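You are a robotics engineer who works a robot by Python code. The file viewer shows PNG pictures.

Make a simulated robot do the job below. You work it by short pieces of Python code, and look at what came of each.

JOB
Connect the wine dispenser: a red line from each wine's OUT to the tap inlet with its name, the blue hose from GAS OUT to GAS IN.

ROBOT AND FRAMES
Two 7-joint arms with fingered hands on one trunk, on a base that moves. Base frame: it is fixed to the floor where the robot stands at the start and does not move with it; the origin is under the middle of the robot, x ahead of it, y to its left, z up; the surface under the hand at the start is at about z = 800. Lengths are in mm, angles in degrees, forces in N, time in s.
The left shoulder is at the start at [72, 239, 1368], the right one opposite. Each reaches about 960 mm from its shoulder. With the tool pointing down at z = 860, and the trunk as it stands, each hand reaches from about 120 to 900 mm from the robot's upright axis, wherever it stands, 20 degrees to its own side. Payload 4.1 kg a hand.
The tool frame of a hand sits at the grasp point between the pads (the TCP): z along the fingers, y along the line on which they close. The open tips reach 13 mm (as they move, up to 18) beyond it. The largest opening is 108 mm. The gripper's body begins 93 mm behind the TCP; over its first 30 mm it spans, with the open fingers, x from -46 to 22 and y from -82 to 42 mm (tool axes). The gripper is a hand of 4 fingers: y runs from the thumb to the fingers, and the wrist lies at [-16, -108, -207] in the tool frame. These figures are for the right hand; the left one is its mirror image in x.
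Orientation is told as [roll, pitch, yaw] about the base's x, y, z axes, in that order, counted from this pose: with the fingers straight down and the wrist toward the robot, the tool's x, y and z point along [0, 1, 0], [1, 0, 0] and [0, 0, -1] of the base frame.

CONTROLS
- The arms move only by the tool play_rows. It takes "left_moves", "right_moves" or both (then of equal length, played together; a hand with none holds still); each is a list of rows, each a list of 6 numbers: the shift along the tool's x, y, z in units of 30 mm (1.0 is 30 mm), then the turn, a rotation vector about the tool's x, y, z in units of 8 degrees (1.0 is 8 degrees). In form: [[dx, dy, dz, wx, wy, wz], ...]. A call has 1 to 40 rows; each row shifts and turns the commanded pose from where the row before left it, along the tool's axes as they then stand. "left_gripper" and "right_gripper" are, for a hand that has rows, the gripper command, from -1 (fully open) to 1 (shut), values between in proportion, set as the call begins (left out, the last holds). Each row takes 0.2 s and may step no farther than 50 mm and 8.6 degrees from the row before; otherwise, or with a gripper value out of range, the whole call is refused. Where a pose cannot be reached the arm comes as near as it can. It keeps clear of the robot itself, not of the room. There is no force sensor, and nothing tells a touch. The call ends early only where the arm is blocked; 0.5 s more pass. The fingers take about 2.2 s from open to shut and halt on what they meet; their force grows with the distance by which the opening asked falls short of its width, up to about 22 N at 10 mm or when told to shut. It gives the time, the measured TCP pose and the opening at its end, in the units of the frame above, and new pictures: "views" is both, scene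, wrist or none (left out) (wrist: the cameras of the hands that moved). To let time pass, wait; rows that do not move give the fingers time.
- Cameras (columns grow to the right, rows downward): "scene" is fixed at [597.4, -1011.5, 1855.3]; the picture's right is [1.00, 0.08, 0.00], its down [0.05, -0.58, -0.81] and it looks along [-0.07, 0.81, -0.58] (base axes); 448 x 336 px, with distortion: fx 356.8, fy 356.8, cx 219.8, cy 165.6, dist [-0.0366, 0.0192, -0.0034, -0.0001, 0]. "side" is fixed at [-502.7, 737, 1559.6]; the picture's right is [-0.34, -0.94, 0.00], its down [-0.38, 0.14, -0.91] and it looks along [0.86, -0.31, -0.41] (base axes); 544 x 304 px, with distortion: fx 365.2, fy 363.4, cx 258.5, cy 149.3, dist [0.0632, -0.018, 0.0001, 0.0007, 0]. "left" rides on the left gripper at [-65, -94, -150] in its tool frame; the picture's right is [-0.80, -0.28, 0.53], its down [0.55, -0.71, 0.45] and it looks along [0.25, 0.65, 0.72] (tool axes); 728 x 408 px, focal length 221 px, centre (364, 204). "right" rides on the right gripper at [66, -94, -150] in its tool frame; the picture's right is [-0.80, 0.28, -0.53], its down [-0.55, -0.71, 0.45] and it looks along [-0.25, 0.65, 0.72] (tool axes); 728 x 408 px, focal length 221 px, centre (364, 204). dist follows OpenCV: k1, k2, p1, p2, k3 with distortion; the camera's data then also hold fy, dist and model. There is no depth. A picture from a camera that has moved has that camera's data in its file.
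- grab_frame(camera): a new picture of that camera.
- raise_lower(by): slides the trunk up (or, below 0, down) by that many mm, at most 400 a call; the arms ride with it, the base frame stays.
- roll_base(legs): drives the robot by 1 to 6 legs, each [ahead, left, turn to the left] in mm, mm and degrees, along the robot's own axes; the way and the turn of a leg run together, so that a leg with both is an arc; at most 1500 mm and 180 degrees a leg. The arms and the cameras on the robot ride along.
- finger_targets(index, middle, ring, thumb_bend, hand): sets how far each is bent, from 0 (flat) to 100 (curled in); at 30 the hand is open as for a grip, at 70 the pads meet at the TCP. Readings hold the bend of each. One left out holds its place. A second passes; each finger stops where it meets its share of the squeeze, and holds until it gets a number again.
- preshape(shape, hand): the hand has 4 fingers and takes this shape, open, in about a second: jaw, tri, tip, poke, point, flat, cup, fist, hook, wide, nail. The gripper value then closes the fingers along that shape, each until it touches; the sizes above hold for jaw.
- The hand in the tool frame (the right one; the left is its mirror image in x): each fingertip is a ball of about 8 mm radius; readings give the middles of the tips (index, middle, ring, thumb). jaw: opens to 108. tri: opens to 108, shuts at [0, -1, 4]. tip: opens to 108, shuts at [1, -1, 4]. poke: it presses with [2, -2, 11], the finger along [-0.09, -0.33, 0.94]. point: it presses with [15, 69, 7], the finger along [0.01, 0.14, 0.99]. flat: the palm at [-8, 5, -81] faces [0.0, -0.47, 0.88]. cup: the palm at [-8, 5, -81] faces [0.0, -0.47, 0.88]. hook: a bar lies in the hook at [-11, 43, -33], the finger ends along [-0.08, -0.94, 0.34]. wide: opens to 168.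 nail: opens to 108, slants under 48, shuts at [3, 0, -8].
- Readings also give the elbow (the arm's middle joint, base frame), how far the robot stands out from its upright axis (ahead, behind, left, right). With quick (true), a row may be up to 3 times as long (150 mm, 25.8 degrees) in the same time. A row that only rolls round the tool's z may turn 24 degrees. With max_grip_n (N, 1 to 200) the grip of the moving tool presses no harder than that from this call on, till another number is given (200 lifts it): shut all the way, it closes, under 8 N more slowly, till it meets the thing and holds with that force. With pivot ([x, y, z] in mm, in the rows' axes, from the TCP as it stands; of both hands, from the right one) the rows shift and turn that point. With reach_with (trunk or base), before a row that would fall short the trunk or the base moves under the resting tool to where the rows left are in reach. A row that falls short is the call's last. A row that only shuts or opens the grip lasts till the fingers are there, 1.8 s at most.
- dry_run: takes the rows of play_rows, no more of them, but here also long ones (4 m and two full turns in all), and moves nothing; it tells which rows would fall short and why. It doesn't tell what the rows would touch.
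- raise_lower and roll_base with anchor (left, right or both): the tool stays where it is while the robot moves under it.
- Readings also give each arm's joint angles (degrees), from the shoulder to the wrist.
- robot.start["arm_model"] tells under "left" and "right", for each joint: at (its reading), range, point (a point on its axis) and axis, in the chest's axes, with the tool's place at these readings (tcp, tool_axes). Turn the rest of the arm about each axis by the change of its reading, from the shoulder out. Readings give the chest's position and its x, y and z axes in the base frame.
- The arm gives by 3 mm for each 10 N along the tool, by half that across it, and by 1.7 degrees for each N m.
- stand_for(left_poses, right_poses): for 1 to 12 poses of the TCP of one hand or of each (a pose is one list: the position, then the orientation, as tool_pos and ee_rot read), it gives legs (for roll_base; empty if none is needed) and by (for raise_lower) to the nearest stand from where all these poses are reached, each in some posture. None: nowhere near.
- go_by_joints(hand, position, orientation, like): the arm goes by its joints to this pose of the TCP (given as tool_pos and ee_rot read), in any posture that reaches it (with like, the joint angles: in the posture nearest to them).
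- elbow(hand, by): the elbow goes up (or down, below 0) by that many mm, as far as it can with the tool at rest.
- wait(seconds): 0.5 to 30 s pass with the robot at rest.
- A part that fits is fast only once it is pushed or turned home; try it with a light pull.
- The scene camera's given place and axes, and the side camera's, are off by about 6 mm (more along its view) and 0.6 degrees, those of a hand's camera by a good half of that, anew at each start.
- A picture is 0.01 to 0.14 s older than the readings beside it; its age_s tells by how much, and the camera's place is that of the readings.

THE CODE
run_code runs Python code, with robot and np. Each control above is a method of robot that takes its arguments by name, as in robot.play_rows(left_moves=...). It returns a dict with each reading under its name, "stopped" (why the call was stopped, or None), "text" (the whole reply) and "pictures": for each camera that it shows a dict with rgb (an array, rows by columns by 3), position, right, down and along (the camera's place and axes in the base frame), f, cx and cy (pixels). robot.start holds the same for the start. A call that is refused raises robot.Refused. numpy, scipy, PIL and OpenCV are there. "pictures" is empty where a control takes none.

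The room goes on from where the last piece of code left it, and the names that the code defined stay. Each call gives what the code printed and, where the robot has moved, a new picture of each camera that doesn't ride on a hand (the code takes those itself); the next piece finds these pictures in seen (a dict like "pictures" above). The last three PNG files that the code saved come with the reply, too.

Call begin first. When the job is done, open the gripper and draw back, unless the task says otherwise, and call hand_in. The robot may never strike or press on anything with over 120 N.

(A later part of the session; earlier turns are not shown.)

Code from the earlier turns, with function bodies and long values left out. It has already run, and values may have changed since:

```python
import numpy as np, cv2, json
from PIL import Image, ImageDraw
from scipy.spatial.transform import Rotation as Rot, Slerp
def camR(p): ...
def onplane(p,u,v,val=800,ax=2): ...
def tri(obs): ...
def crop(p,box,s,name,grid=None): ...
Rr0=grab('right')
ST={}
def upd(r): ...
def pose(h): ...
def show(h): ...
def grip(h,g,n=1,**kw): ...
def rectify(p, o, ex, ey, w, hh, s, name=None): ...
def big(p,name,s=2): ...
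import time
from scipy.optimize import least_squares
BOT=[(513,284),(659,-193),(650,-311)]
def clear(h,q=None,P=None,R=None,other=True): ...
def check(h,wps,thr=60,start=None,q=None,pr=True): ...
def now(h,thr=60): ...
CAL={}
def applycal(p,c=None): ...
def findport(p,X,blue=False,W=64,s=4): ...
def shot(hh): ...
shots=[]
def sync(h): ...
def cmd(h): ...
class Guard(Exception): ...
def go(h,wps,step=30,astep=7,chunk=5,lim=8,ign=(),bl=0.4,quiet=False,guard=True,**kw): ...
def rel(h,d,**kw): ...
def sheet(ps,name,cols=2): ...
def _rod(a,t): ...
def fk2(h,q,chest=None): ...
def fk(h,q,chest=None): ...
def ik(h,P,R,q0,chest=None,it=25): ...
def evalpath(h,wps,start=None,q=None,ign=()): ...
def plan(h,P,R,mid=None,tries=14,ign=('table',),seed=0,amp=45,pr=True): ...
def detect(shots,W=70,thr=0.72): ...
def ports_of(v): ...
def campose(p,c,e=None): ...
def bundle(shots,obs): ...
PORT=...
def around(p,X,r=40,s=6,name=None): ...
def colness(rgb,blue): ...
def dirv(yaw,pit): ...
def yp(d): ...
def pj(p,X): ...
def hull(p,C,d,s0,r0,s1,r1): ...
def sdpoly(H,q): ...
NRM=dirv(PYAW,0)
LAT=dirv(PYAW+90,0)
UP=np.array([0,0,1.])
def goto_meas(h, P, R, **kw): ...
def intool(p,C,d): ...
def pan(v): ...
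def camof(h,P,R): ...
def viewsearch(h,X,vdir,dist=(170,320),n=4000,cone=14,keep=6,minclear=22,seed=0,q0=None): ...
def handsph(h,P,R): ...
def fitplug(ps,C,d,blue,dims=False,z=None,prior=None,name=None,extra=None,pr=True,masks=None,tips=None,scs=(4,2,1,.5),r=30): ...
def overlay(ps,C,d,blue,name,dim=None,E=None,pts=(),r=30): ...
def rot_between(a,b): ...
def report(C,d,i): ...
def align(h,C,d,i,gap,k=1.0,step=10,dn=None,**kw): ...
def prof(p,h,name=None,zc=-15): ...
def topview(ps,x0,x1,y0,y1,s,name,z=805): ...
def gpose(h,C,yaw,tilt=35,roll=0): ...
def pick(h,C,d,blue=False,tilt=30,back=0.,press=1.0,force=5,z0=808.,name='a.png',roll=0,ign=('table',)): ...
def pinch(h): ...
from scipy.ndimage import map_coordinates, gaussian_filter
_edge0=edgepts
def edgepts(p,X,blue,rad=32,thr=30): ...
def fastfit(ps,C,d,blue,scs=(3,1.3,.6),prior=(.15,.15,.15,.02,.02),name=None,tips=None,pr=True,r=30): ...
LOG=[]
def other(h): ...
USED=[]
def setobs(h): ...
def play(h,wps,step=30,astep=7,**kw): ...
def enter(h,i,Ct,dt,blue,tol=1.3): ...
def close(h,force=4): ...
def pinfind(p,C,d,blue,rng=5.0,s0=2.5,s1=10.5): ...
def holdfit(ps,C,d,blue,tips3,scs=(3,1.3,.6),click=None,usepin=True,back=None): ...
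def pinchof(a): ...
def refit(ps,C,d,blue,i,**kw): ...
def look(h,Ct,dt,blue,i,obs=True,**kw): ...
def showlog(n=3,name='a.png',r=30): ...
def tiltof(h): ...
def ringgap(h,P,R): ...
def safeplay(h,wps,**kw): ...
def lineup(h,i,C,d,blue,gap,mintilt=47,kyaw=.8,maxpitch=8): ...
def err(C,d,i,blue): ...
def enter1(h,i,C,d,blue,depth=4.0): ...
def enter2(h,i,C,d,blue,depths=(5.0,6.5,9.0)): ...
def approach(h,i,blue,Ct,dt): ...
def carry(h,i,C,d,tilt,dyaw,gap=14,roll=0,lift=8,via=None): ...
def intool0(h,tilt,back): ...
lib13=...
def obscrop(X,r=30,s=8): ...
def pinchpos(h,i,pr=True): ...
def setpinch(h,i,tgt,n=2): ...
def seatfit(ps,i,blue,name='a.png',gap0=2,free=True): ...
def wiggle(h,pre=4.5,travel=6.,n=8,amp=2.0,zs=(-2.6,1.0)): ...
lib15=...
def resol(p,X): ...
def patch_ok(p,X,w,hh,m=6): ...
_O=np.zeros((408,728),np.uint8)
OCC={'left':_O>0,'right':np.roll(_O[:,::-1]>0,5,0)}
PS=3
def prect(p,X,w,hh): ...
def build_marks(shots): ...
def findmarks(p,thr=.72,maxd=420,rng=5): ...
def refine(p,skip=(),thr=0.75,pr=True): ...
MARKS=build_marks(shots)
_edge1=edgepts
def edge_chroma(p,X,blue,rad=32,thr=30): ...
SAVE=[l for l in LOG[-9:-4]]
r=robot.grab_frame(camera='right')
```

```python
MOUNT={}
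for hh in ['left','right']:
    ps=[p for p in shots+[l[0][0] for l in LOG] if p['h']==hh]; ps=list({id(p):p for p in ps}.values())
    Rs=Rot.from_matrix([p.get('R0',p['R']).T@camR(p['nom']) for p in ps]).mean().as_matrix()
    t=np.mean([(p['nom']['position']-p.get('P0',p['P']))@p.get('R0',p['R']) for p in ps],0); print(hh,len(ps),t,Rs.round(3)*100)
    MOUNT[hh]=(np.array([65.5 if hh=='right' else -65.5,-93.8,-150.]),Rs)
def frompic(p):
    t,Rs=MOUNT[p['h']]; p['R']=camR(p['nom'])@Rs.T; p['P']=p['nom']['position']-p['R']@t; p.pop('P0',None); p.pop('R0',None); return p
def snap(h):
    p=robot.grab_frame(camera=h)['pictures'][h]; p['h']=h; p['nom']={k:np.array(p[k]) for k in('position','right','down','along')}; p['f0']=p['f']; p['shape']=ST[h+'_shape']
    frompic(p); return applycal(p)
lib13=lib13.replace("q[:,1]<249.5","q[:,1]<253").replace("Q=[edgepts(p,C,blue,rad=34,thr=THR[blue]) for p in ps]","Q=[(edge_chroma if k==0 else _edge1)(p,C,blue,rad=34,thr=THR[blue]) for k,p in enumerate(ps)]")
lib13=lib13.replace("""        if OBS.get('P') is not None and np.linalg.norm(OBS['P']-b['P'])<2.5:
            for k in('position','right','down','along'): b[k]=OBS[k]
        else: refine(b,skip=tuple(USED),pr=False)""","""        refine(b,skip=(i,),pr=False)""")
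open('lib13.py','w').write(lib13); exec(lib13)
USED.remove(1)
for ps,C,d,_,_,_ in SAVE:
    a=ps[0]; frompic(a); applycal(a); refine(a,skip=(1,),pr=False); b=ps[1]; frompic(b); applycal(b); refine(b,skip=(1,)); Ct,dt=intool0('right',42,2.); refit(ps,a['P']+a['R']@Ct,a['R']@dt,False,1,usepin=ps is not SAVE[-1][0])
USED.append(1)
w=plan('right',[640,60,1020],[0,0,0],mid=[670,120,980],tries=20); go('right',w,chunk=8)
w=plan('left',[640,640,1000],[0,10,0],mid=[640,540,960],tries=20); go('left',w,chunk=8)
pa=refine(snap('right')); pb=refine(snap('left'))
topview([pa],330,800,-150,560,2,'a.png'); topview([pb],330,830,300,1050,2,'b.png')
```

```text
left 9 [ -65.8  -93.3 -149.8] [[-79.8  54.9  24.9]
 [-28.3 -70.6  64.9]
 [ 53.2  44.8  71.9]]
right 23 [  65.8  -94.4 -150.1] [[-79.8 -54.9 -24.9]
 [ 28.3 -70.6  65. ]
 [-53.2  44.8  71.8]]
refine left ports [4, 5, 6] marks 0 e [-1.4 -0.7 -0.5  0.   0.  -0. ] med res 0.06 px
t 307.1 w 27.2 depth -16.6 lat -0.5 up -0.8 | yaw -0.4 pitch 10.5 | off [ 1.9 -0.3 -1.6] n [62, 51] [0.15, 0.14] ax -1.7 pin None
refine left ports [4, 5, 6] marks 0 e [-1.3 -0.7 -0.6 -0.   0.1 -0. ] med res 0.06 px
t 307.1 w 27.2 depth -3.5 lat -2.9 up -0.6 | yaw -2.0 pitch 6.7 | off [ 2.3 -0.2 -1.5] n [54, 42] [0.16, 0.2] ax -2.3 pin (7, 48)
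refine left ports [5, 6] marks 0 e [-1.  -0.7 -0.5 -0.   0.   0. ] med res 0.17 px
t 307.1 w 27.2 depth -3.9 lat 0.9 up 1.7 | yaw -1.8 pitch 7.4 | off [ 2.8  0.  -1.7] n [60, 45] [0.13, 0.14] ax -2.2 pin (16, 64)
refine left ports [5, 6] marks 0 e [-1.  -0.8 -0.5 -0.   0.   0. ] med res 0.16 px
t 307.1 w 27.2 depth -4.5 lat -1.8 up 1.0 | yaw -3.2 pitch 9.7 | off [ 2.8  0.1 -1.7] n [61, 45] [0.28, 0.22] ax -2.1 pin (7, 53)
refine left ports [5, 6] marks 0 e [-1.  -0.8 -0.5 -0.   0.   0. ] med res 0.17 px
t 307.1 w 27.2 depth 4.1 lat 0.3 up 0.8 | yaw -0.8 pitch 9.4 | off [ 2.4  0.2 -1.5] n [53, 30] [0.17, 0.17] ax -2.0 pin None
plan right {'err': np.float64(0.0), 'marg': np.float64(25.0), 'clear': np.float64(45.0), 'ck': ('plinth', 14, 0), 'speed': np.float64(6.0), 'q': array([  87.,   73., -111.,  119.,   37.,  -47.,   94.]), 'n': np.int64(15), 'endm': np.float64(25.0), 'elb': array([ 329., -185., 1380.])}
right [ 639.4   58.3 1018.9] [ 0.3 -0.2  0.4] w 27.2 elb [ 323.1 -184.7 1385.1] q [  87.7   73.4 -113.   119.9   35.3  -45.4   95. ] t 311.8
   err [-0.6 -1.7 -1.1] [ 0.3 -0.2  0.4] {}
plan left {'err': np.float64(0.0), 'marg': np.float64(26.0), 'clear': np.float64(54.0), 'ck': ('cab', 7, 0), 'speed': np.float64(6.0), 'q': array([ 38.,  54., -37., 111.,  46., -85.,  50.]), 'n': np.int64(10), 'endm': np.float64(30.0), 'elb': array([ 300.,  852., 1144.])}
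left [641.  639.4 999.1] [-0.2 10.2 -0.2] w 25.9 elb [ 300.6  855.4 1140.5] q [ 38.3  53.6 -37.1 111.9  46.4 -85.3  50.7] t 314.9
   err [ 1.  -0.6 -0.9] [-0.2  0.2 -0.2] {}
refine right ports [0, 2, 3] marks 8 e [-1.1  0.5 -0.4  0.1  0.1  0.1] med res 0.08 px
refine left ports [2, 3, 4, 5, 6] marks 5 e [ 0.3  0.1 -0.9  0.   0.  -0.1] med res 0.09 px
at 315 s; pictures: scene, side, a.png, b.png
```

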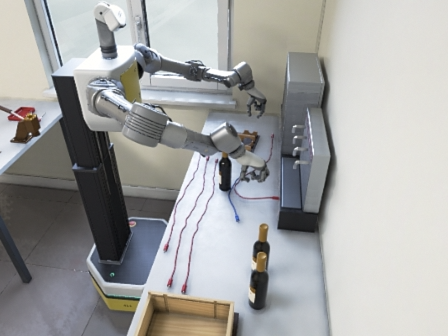

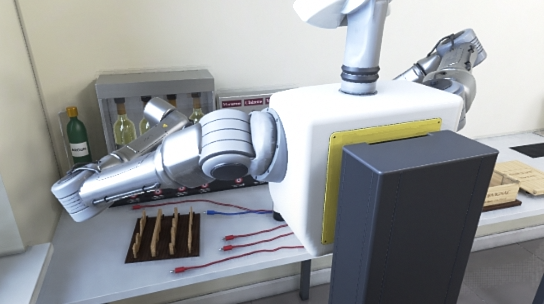

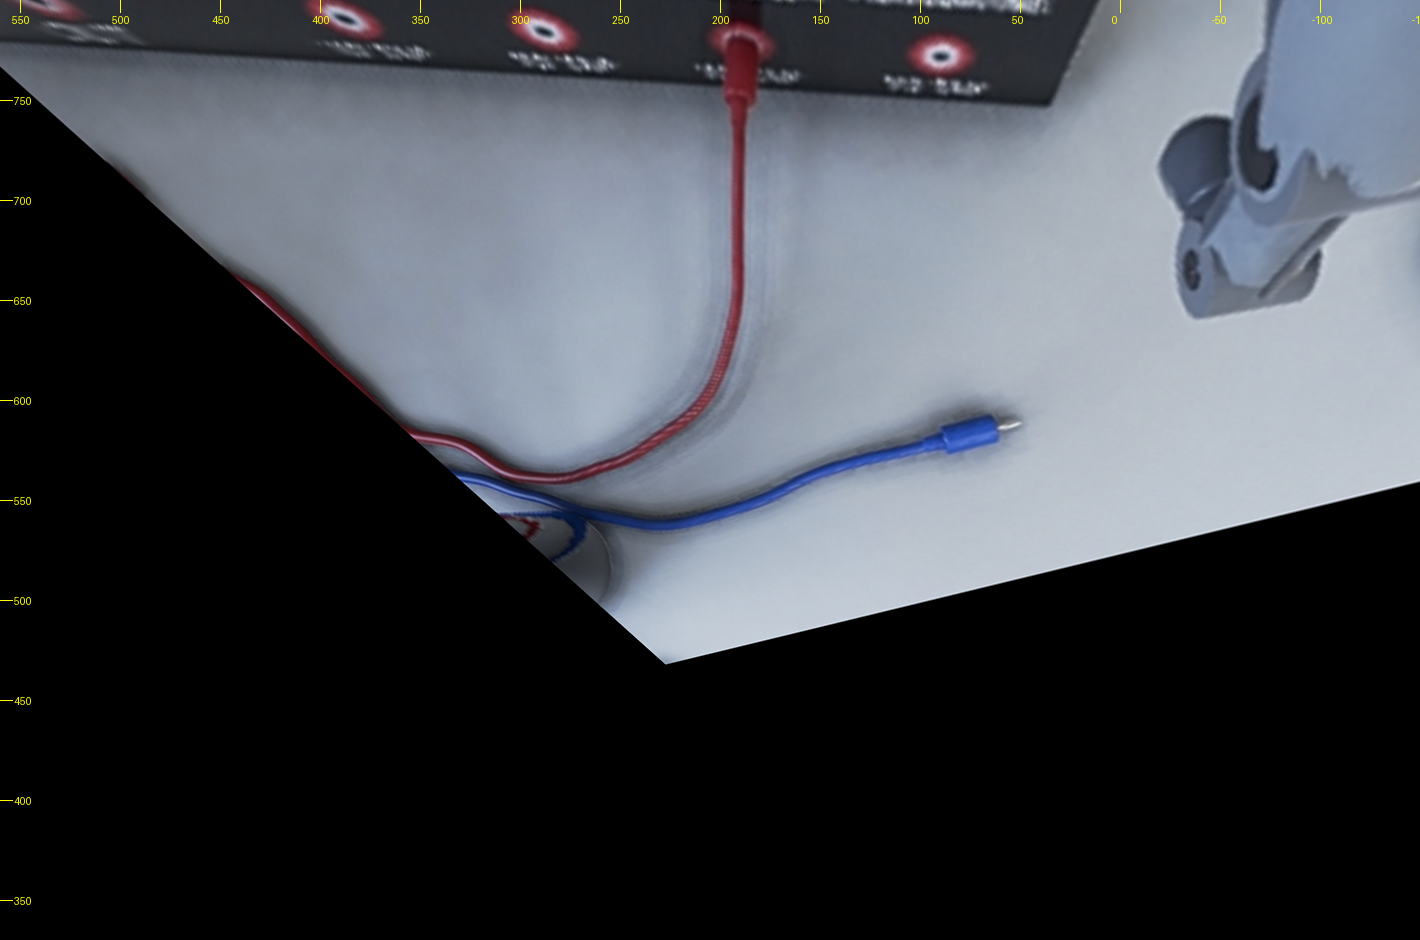

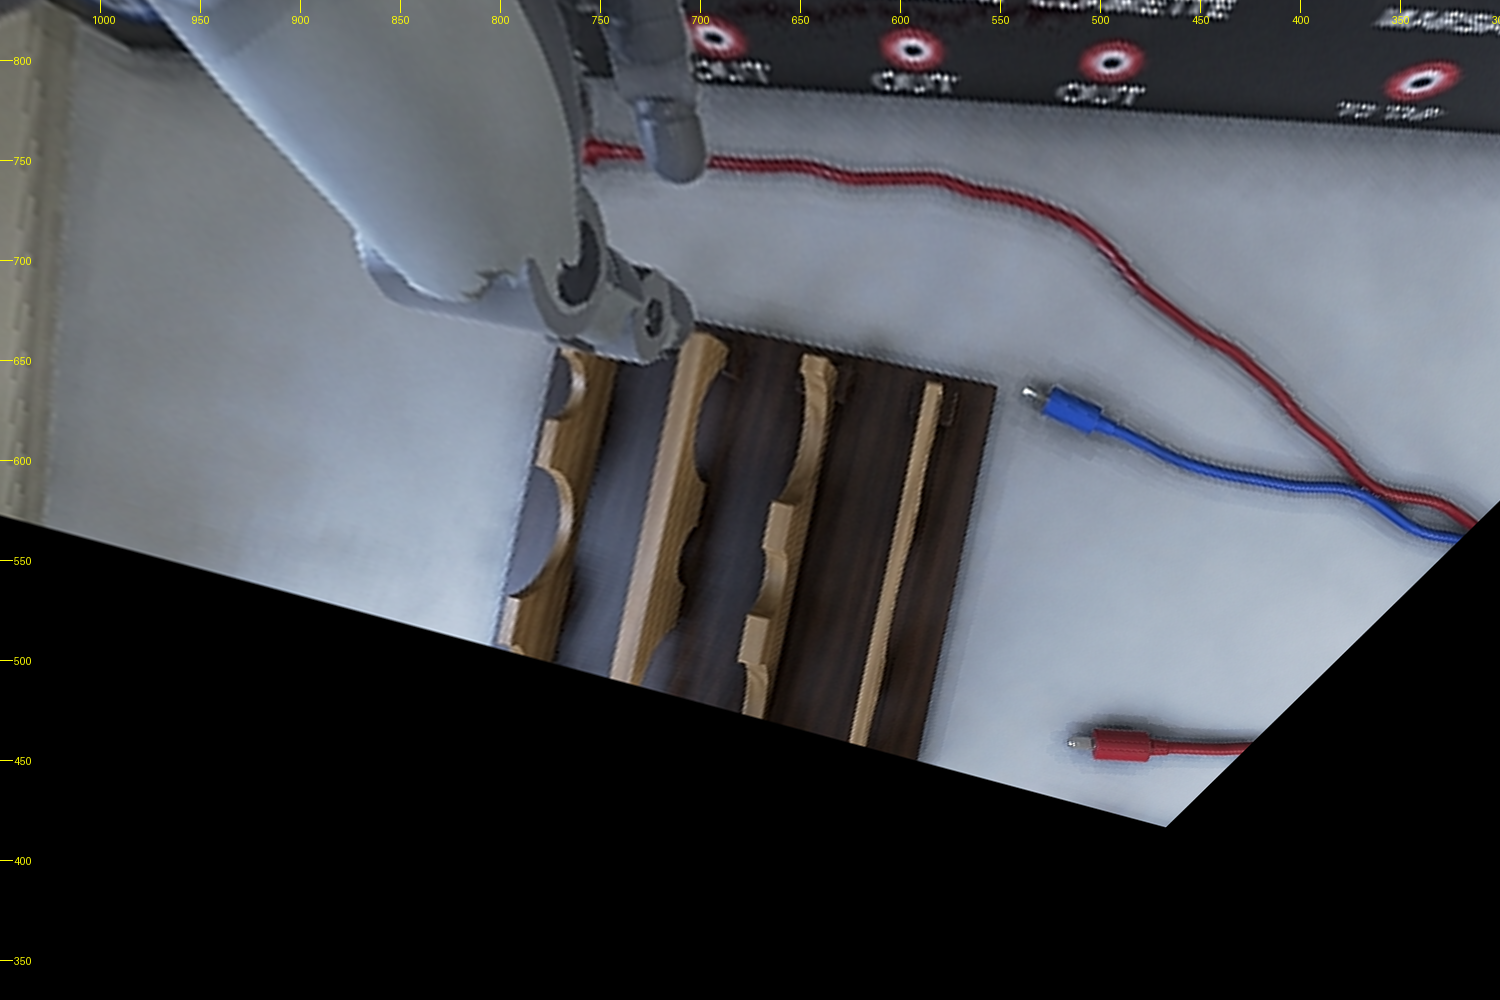

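```python
upd(robot.preshape(shape='tri',hand='right')); grip('right',-0.2)
w=plan('right',[560,200,1110],[0,0,0],mid=[620,100,1100]); go('right',w,chunk=8)
w=plan('left',[580,500,1020],[0,-10,-25]); go('left',w,chunk=8)
pa=refine(snap('right')); pb=refine(snap('left')); big(pa,'a.png'); big(pb,'b.png')
```

```text
plan right {'err': np.float64(0.0), 'marg': np.float64(7.0), 'clear': np.float64(91.0), 'ck': ('bot0', 15, 7), 'speed': np.float64(4.0), 'q': array([ 101.,   64., -109.,  137.,   47.,  -66.,  108.]), 'n': np.int64(8), 'endm': np.float64(7.0), 'elb': array([ 367., -123., 1444.])}
right [ 559.3  201.3 1108.8] [-0.6  0.1  0. ] w 65.3 elb [ 363.9 -120.6 1447.1] q [ 102.4   64.2 -109.4  138.2   46.8  -66.6  109. ] t 320.0
   err [-0.7  1.3 -1.2] [-0.6  0.1  0. ] {}
plan left {'err': np.float64(0.0), 'marg': np.float64(13.0), 'clear': np.float64(100.0), 'ck': ('cab', 10, 0), 'speed': np.float64(4.0), 'q': array([ 31.,  49., -42., 131.,  28., -72.,  46.]), 'n': np.int64(6), 'endm': np.float64(13.0), 'elb': array([ 274.,  840., 1095.])}
left [ 581.2  498.3 1020.4] [  0.1  -9.8 -24.9] w 25.9 elb [ 275.6  839.5 1090.2] q [ 31.5  48.6 -42.3 131.3  27.7 -73.5  45.7] t 321.8
   err [ 1.2 -1.7  0.4] [0.2 0.1 0.1] {}
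refine right ports [2, 3] marks 0 e [-0.3 -0.2  0.2 -0.   0.   0. ] med res 0.06 px
refine left ports [2, 3, 4, 6] marks 0 e [ 0.6 -1.1 -0.4 -0.  -0.  -0.1] med res 0.02 px
at 322 s; pictures: scene, side, a.png, b.png
```

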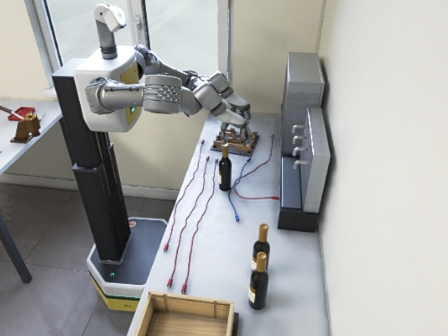

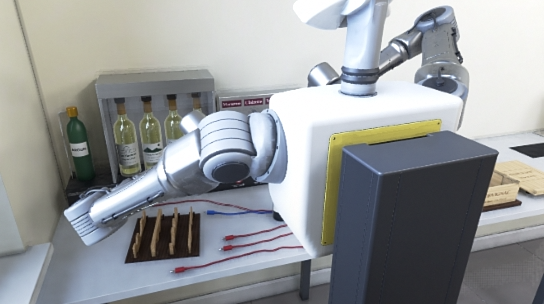

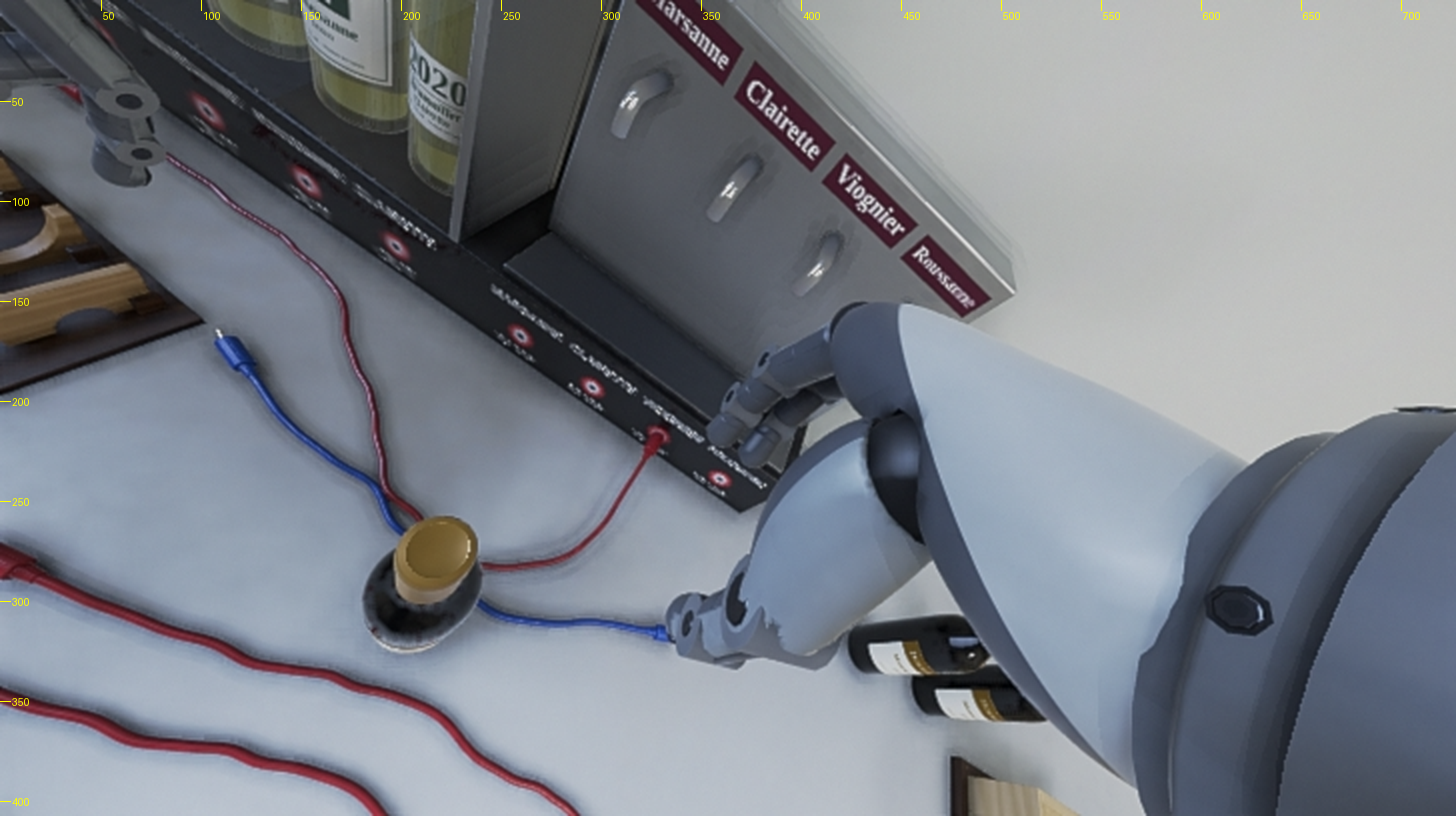

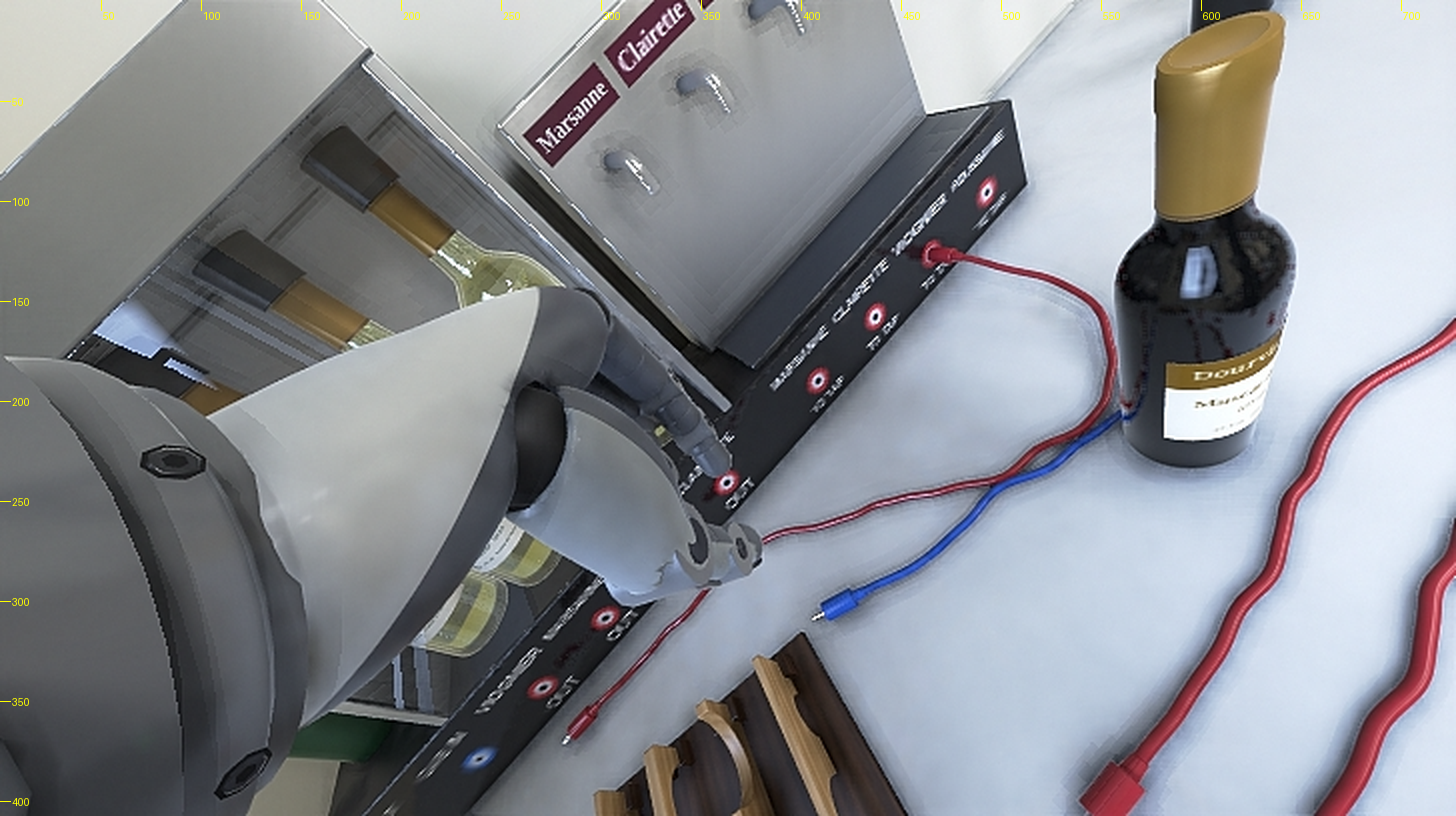

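```python
def hh2(a,b,s=2): return (a+.5)/s-.5,(b+.5)/s-.5
T,res=tri([(pa,*hh2(438,548)),(pb,*hh2(1220,42))]); print('top',T,res)
print('neck dia',np.linalg.norm(onplane(pa,*hh2(410,530),T[2])-onplane(pa,*hh2(466,566),T[2])))
print('base front',onplane(pb,*hh2(1190,466),801), 'wall',onplane(Rr0,*hh2(680,455),801),onplane(Rr0,*hh2(755,505),801),onplane(Rr0,*hh2(1020,692),801))
print('bottles',onplane(pa,*hh2(850,645),801),onplane(pa,*hh2(914,692),801))
print('left wall',onplane(shots[6],310,300,801),onplane(shots[6],272,400,801),onplane(shots[8],250,305,801),onplane(shots[8],238,400,801))
BREF=(pa,pb); BTOP=T.copy()
r=upd(robot.raise_lower(by=110)); sync('left'); sync('right'); show('left'); show('right')
```

```text
top [ 516.4  282.5 1039.9] [0.3, 0.3]
neck dia 25.945485694986903
base front [503.9 304.4 801. ] wall [903.2 -20.8 801. ] [ 898.4 -199.   801. ] [  853.2 -1000.    801. ]
bottles [ 668.9 -170.5  801. ] [ 656.  -290.1  801. ]
left wall [ 720.4 1024.6  801. ] [ 583.8 1042.7  801. ] [ 808.6 1024.2  801. ] [ 661.  1044.1  801. ]
left [ 582.2  498.6 1129.1] [  0.3 -10.1 -24.8] w 25.9 elb [ 276.4  842.1 1205.3] q [ 31.5  49.1 -43.  131.3  27.  -72.7  46.3] t 323.7
right [ 561.6  200.3 1217.3] [-0.5  0.2  0.1] w 65.3 elb [ 365.4 -119.6 1553.9] q [ 102.1   64.1 -109.5  138.    46.5  -66.4  109. ] t 323.7
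at 324 s; pictures: scene, side
```

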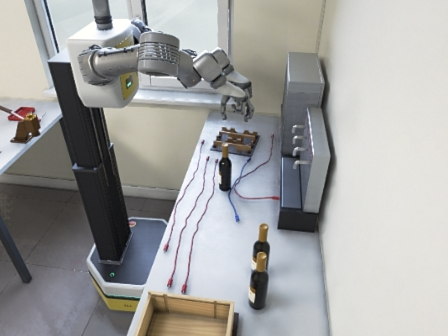

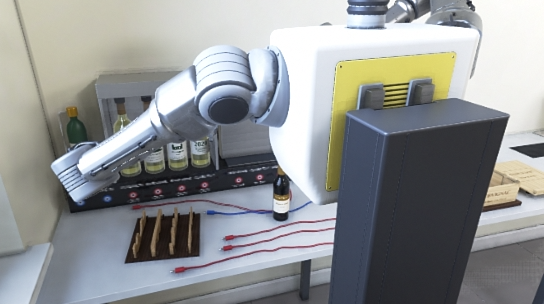

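```python
BOT[0]=(516.4,282.5)
go('left',[([600,540,1060],[0,-15,-35])])
grip('right',0.0)
go('right',[([515.5,282.5,1075],[0,0,0])])
go('right',[([515.5,282.5,1016],[0,0,0])],step=12,ign=('bot0',))
pa=snap('right'); pb=refine(snap('left')); big(pb,'b.png')
im,(x0,y0,s_)=around(pa,np.array([516.4,282.5,1025]),70,6,'a.png'); print(pa['P'])
print([(pa['P']+pa['R']@np.array(t)).round() for t in ST['right_fingertips']])
```

```text
left [ 600.   543.3 1060.1] [ -0.4 -15.  -34.9] w 25.9 elb [ 224.1  874.  1203.3] q [ 23.   54.5 -42.1 121.6  32.  -46.2  30.3] t 324.8
   err [0.  3.3 0.1] [-0.3  0.2 -0. ] {}
right [ 515.1  282.9 1073.7] [ 0.1 -0.2 -0.1] w 53.4 elb [ 440.   -36.5 1439.4] q [  86.7   43.5 -113.6  133.5   28.2  -77.7  127. ] t 328.9
   err [-0.4  0.4 -1.3] [ 0.1 -0.2 -0.1] {'bot0': (28, 14)}
right [ 514.6  283.5 1017.7] [ 0.  -0.2 -0.1] w 53.4 elb [ 443.4  -29.1 1390.8] q [  81.4   40.3 -116.4  128.    22.2  -76.4  128.5] t 330.4
   err [-0.9  1.   1.7] [-0.  -0.2 -0.1] {'bot0': (12, 14)}
refine left ports [3, 4, 5, 6] marks 0 e [-0.4 -1.  -0.6 -0.   0.1 -0.1] med res 0.03 px
[ 514.8  284.4 1017.9]
[array([ 550.,  293., 1014.]), array([ 550.,  275., 1014.]), array([ 506.,  258., 1077.]), array([ 480.,  282., 1015.])]
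at 330 s; pictures: scene, side, b.png, a.png
```

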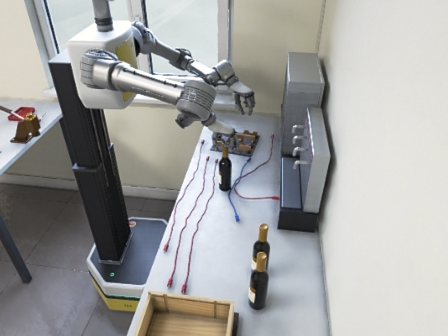

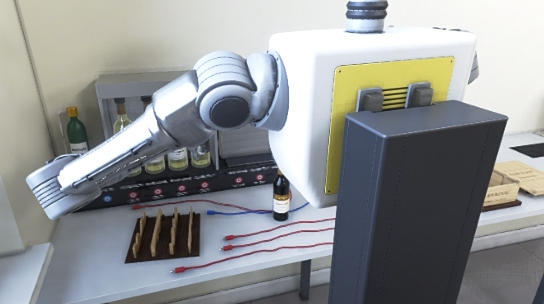

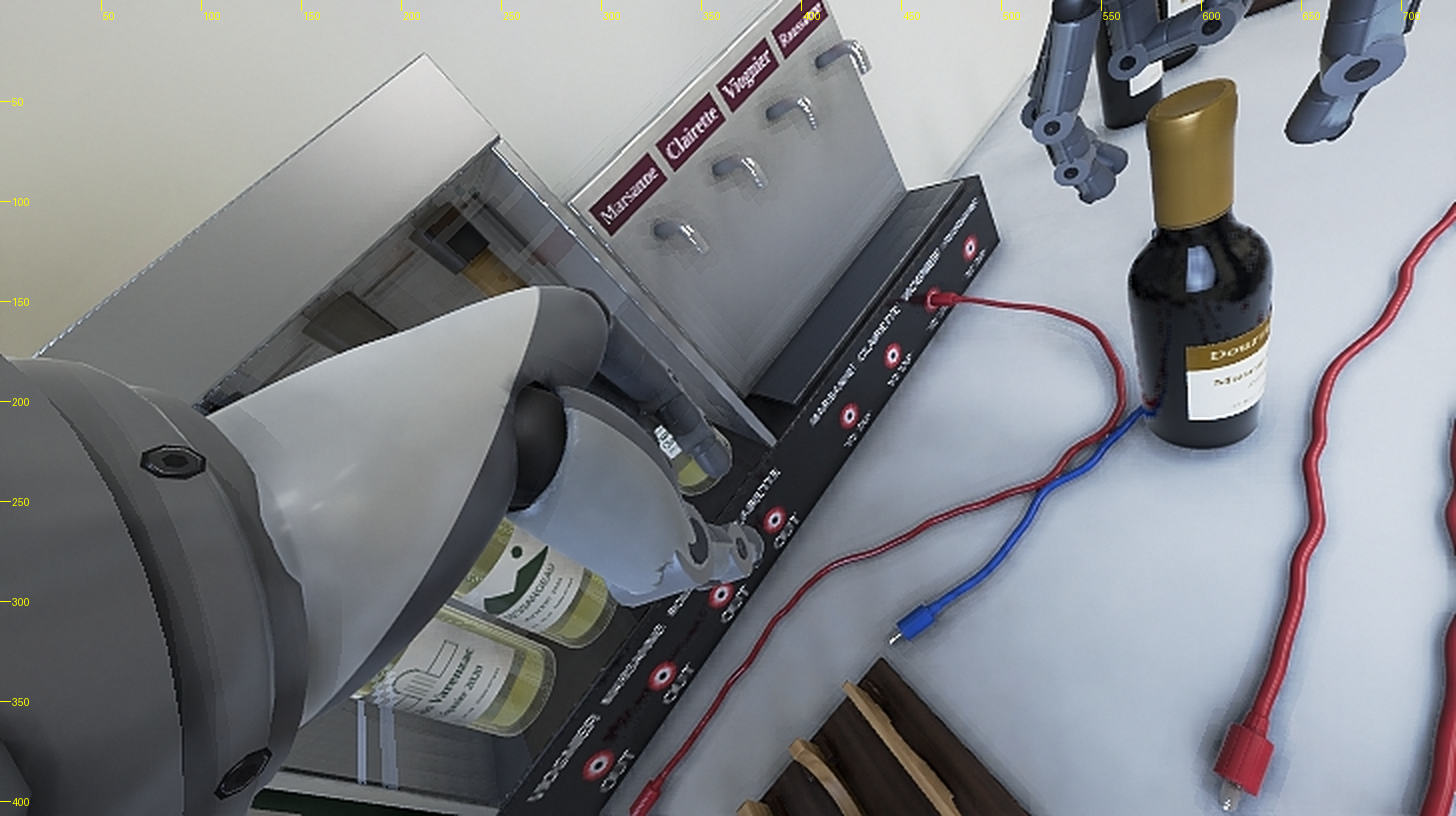

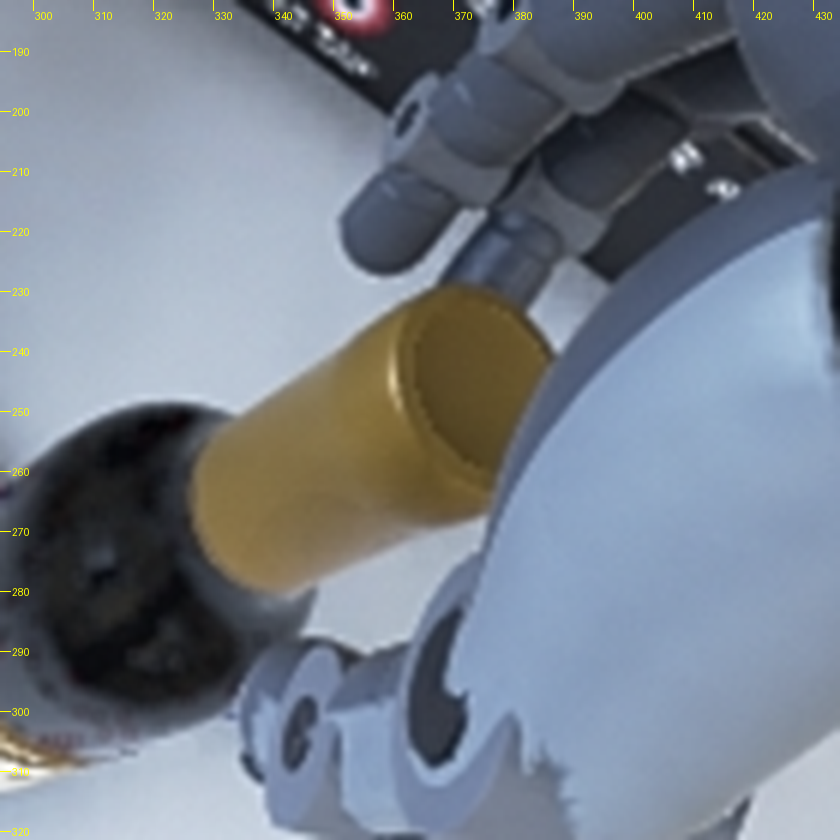

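```python
rel('right',[0,-1.2,-3],ign=('bot0',),quiet=True)
r=grip('right',1,n=2,max_grip_n=200); r=grip('right',1,n=3); print(r['right_grip_width'],r['right_fingertips'])
ims=[crop(snap('right'),(280,190,430,330),5,None,10)]; ims2=[crop(snap('left'),(500,0,700,250),3,None,20)]
BG=cmd('right'); print(BG[0],pose('right')[0])
rel('right',[0,0,15],step=5,ign=('bot0',),bl=0)
ims.append(crop(snap('right'),(280,190,430,330),5,None,10)); ims2.append(crop(snap('left'),(500,0,700,250),3,None,20))
sheet(ims,'a.png',2); sheet(ims2,'b.png',2)
```

```text
19.6 [[9.5, 19.0, 3.8], [-10.2, 18.9, 4.7], [-26.3, -3.4, -71.4], [0.1, -16.8, 3.7]]
[ 514.5  282.7 1013.9] [ 513.6  284.2 1014. ]
right [ 514.3  282.2 1029.5] [ 0.1 -0.2 -0.1] w 19.6 elb [ 442.1  -32.  1397.1] q [  82.1   41.1 -115.5  129.4   23.3  -77.1  127.9] t 335.6
   err [-0.2 -0.5  0.6] [ 0.1 -0.1 -0. ] {'bot0': (-4, 15)}
at 336 s; pictures: scene, side, a.png, b.png
```

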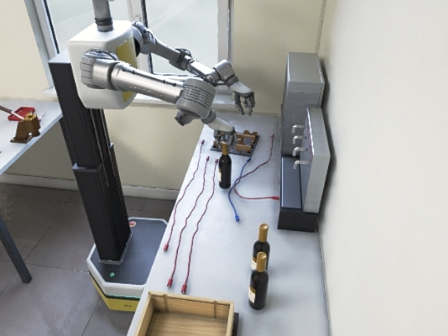

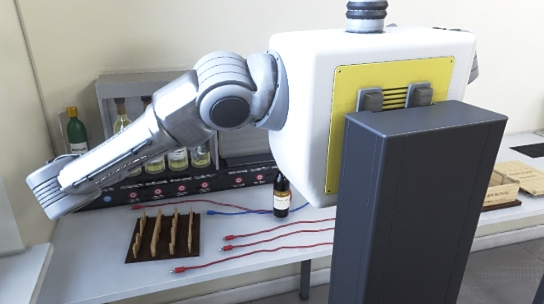

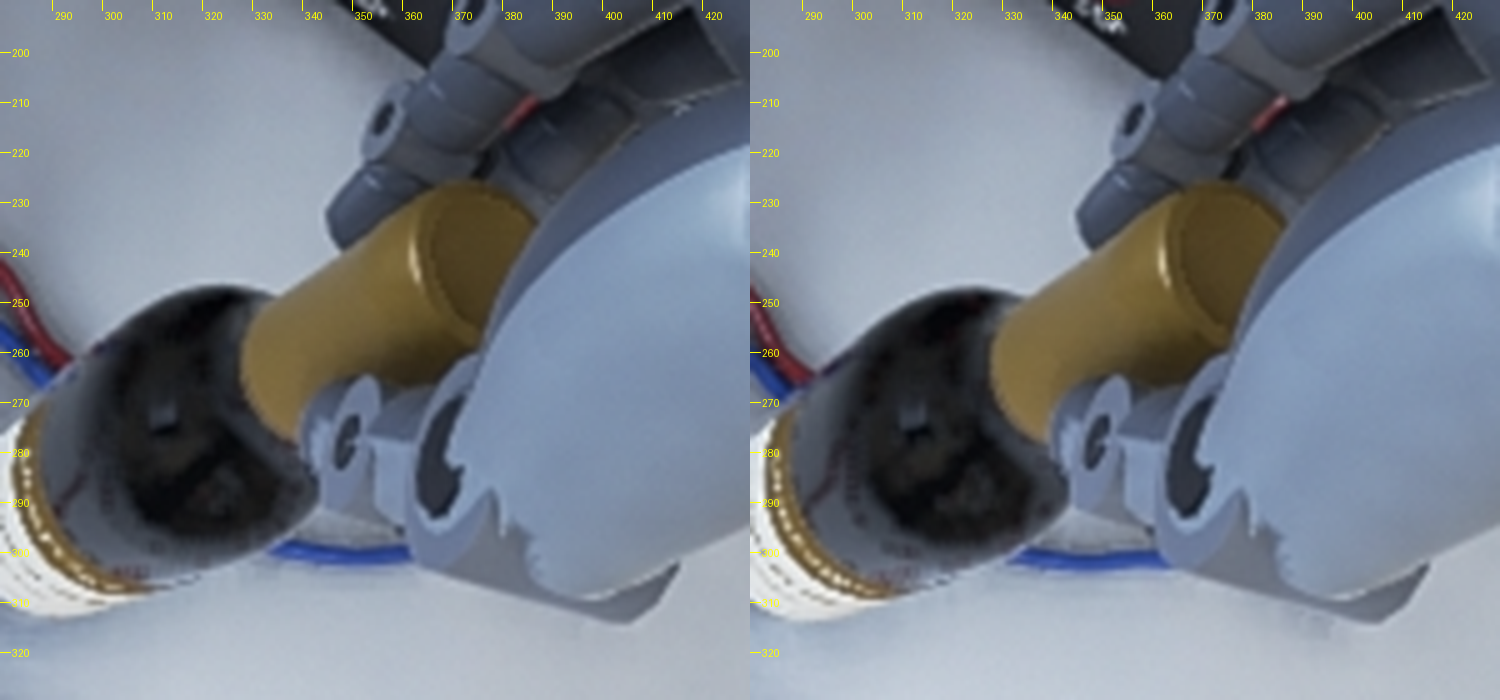

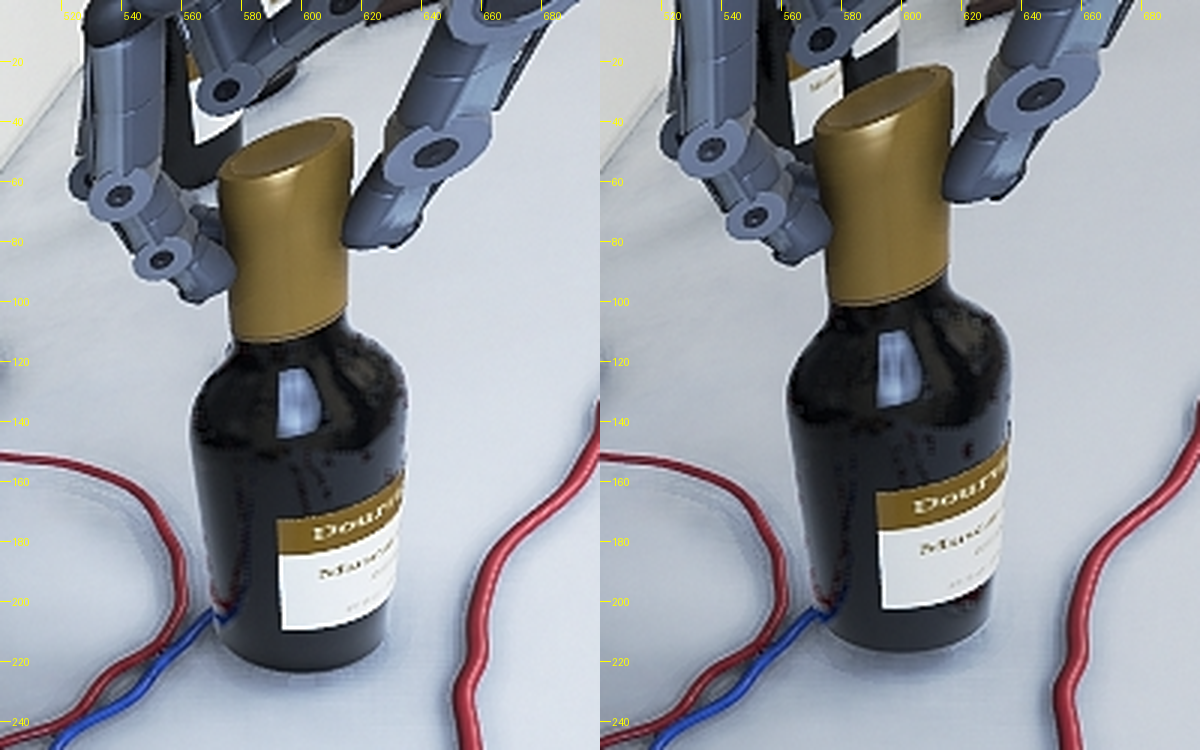

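```python
BOT[0]=(-2000,-2000); Rb=BG[1]; z=BG[0][2]
W=[([508,200,z+24],Rb),([530,0,z+24],Rb),([610,-55,z+24],Rb),([793,-72,z+20],Rb)]
print(evalpath('right',W))
go('right',W,step=20,chunk=10)
ims=[crop(snap('right'),(280,190,430,330),5,None,10)]
go('right',[([793,-72,z+4],Rb),([793,-72,z-0.8],Rb,2)],step=6,bl=0)
ims.append(crop(snap('right'),(280,190,430,330),5,None,10)); sheet(ims,'a.png',2); big(snap('right'),'b.png')
```

```text
{'err': np.float64(0.17207130882674196), 'marg': np.float64(4.845500684711254), 'clear': 81.76653068516265, 'ck': ('tower', 7, 20), 'speed': np.float64(7.2772543793171), 'q': array([  88.9,   51.6, -142.2,   69.5,   45.3,   -2.4,   97.8]), 'n': 21, 'endm': np.float64(4.845500684711254), 'elb': array([ 414.4,  -91.7, 1451.3])}
right [ 790.6  -72.1 1032.8] [ 0.3 -0.1 -0.1] w 18.7 elb [ 407.8 -101.9 1451.6] q [  86.6   53.1 -138.4   70.2   44.5   -4.1   95.7] t 346.1
   err [-2.4 -0.1 -1.1] [ 0.3  0.  -0. ] {}
right [ 792.8  -73.4 1015. ] [ 0.3 -0.1  0. ] w 18.6 elb [ 407.1  -97.7 1435.5] q [  83.8   52.  -136.5   67.5   44.3   -3.9   95.2] t 348.3
   err [-0.2 -1.4  1.9] [0.3 0.  0.1] {}
at 348 s; pictures: scene, side, a.png, b.png
```

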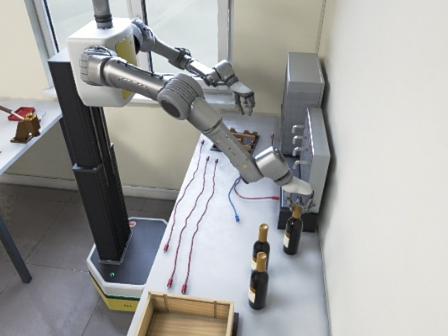

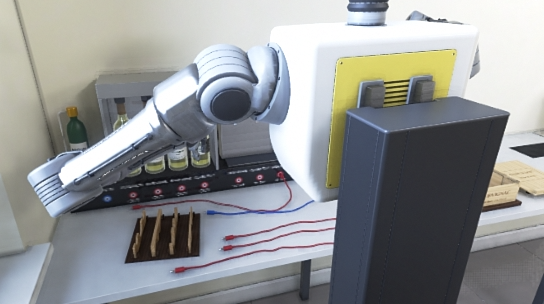

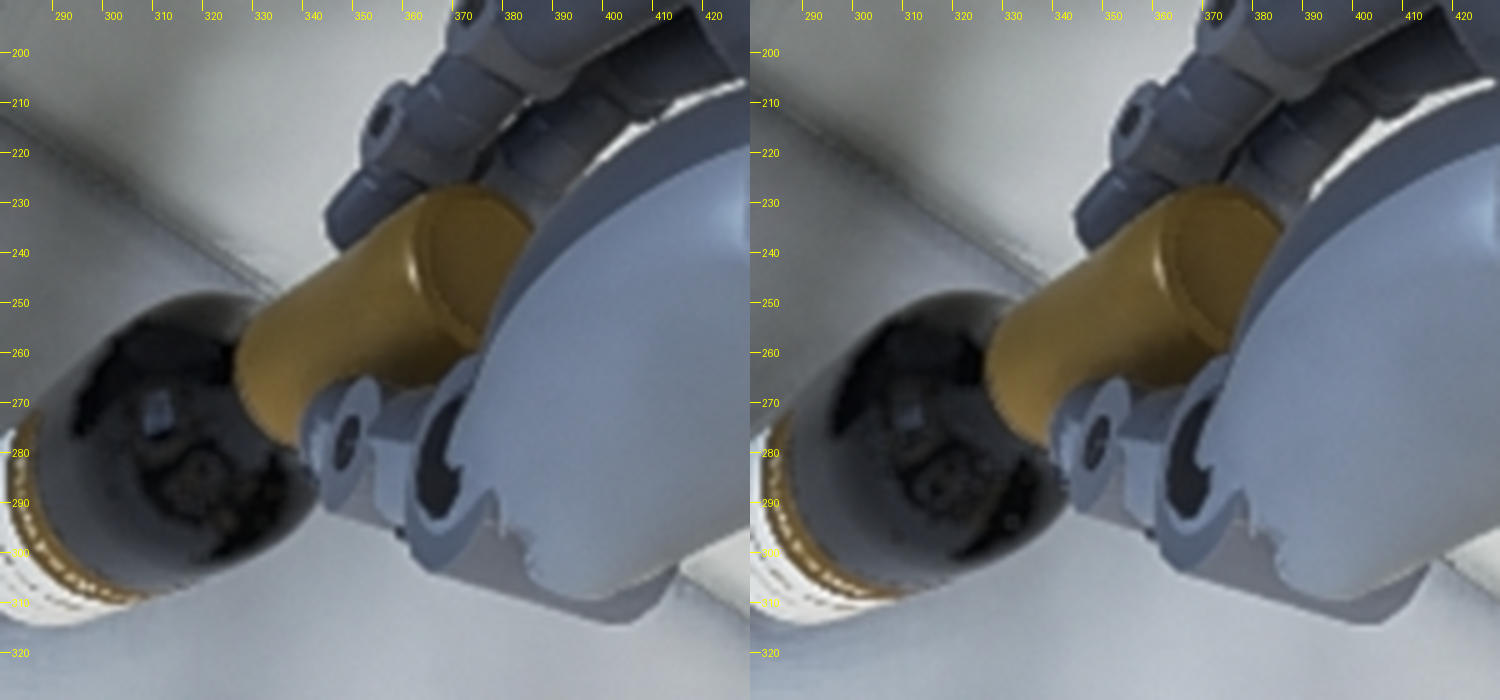

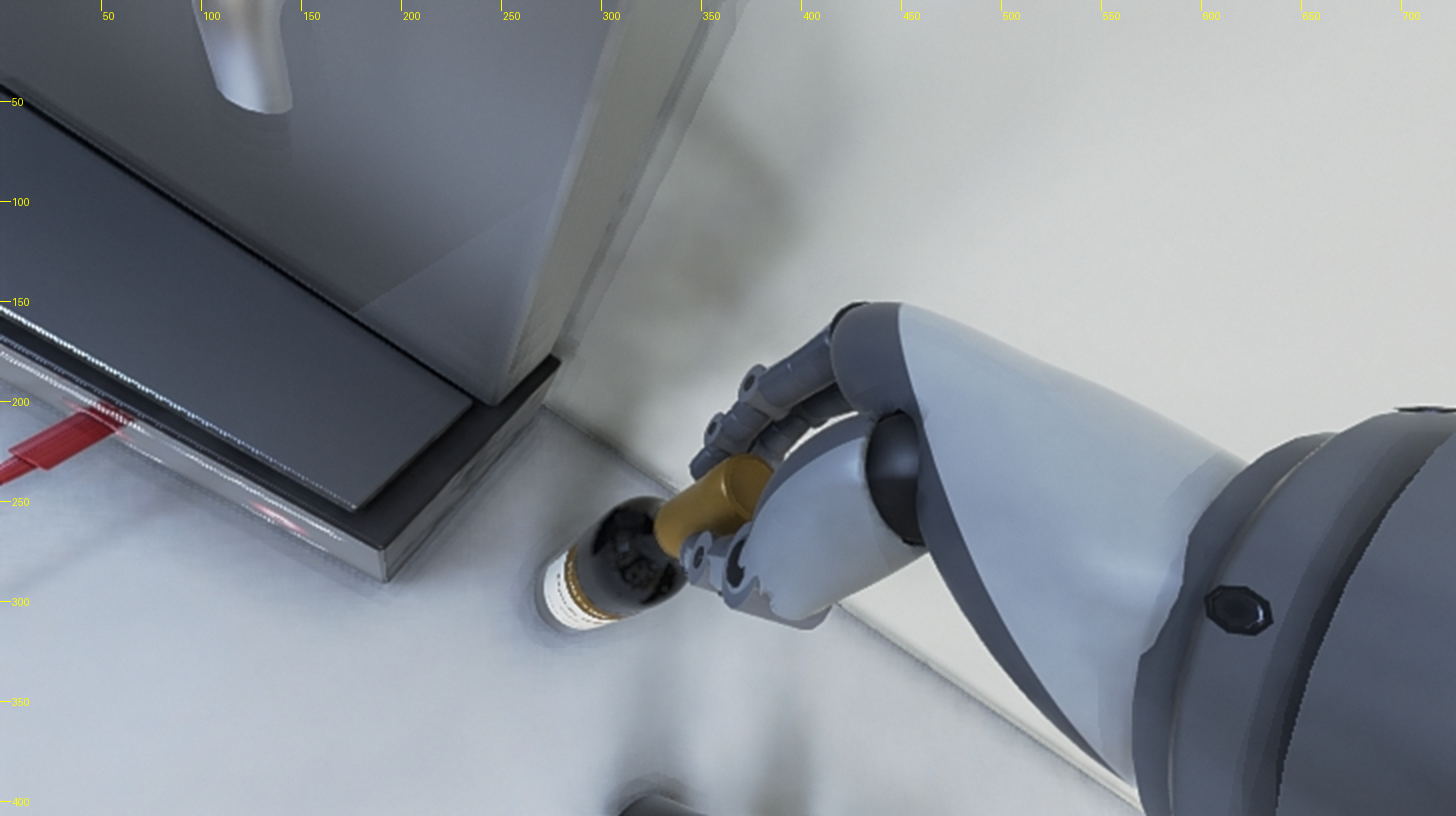

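```python
import inspect
print(now() if callable(now) else now)
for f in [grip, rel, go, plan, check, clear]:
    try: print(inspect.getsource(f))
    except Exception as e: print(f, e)
```

```text
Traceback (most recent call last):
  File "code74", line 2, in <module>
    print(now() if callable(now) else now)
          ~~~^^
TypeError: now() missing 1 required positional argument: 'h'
at 348 s; pictures: none, as the robot has not moved
```

```python
r=grip('right',0.0,n=2,max_grip_n=200)
show('right')
rel('right',np.array([0,0,75.]),ign=('bot0',),step=15)
BOT[0]=(794,-72)
show('right')
pa=snap('right'); big(pa,'a.png',1.5)
```

```text
right [ 793.1  -72.8 1013.2] [0.3 0.  0. ] w 53.5 elb [ 410.3  -94.1 1433.5] q [  83.5   51.8 -136.5   67.2   44.4   -3.9   95.2] t 350.0
right [ 792.9  -72.4 1086.9] [ 0.3 -0.1  0. ] w 53.6 elb [ 405.4  -86.9 1506.2] q [  96.    53.4 -146.7   74.9   51.2   -2.1   94.2] t 351.6
   err [-0.1 -0.4 -1.2] [0.3 0.  0.1] {}
right [ 792.9  -72.4 1086.9] [ 0.3 -0.1  0. ] w 53.6 elb [ 405.4  -86.9 1506.2] q [  96.    53.4 -146.7   74.9   51.2   -2.1   94.2] t 351.6
Traceback (most recent call last):
  File "code76", line 6, in <module>
    pa=snap('right'); big(pa,'a.png',1.5)
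                      ~~~^^^^^^^^^^^^^^^^
TypeError: 'float' object cannot be interpreted as an integer
at 352 s; pictures: scene, side
```

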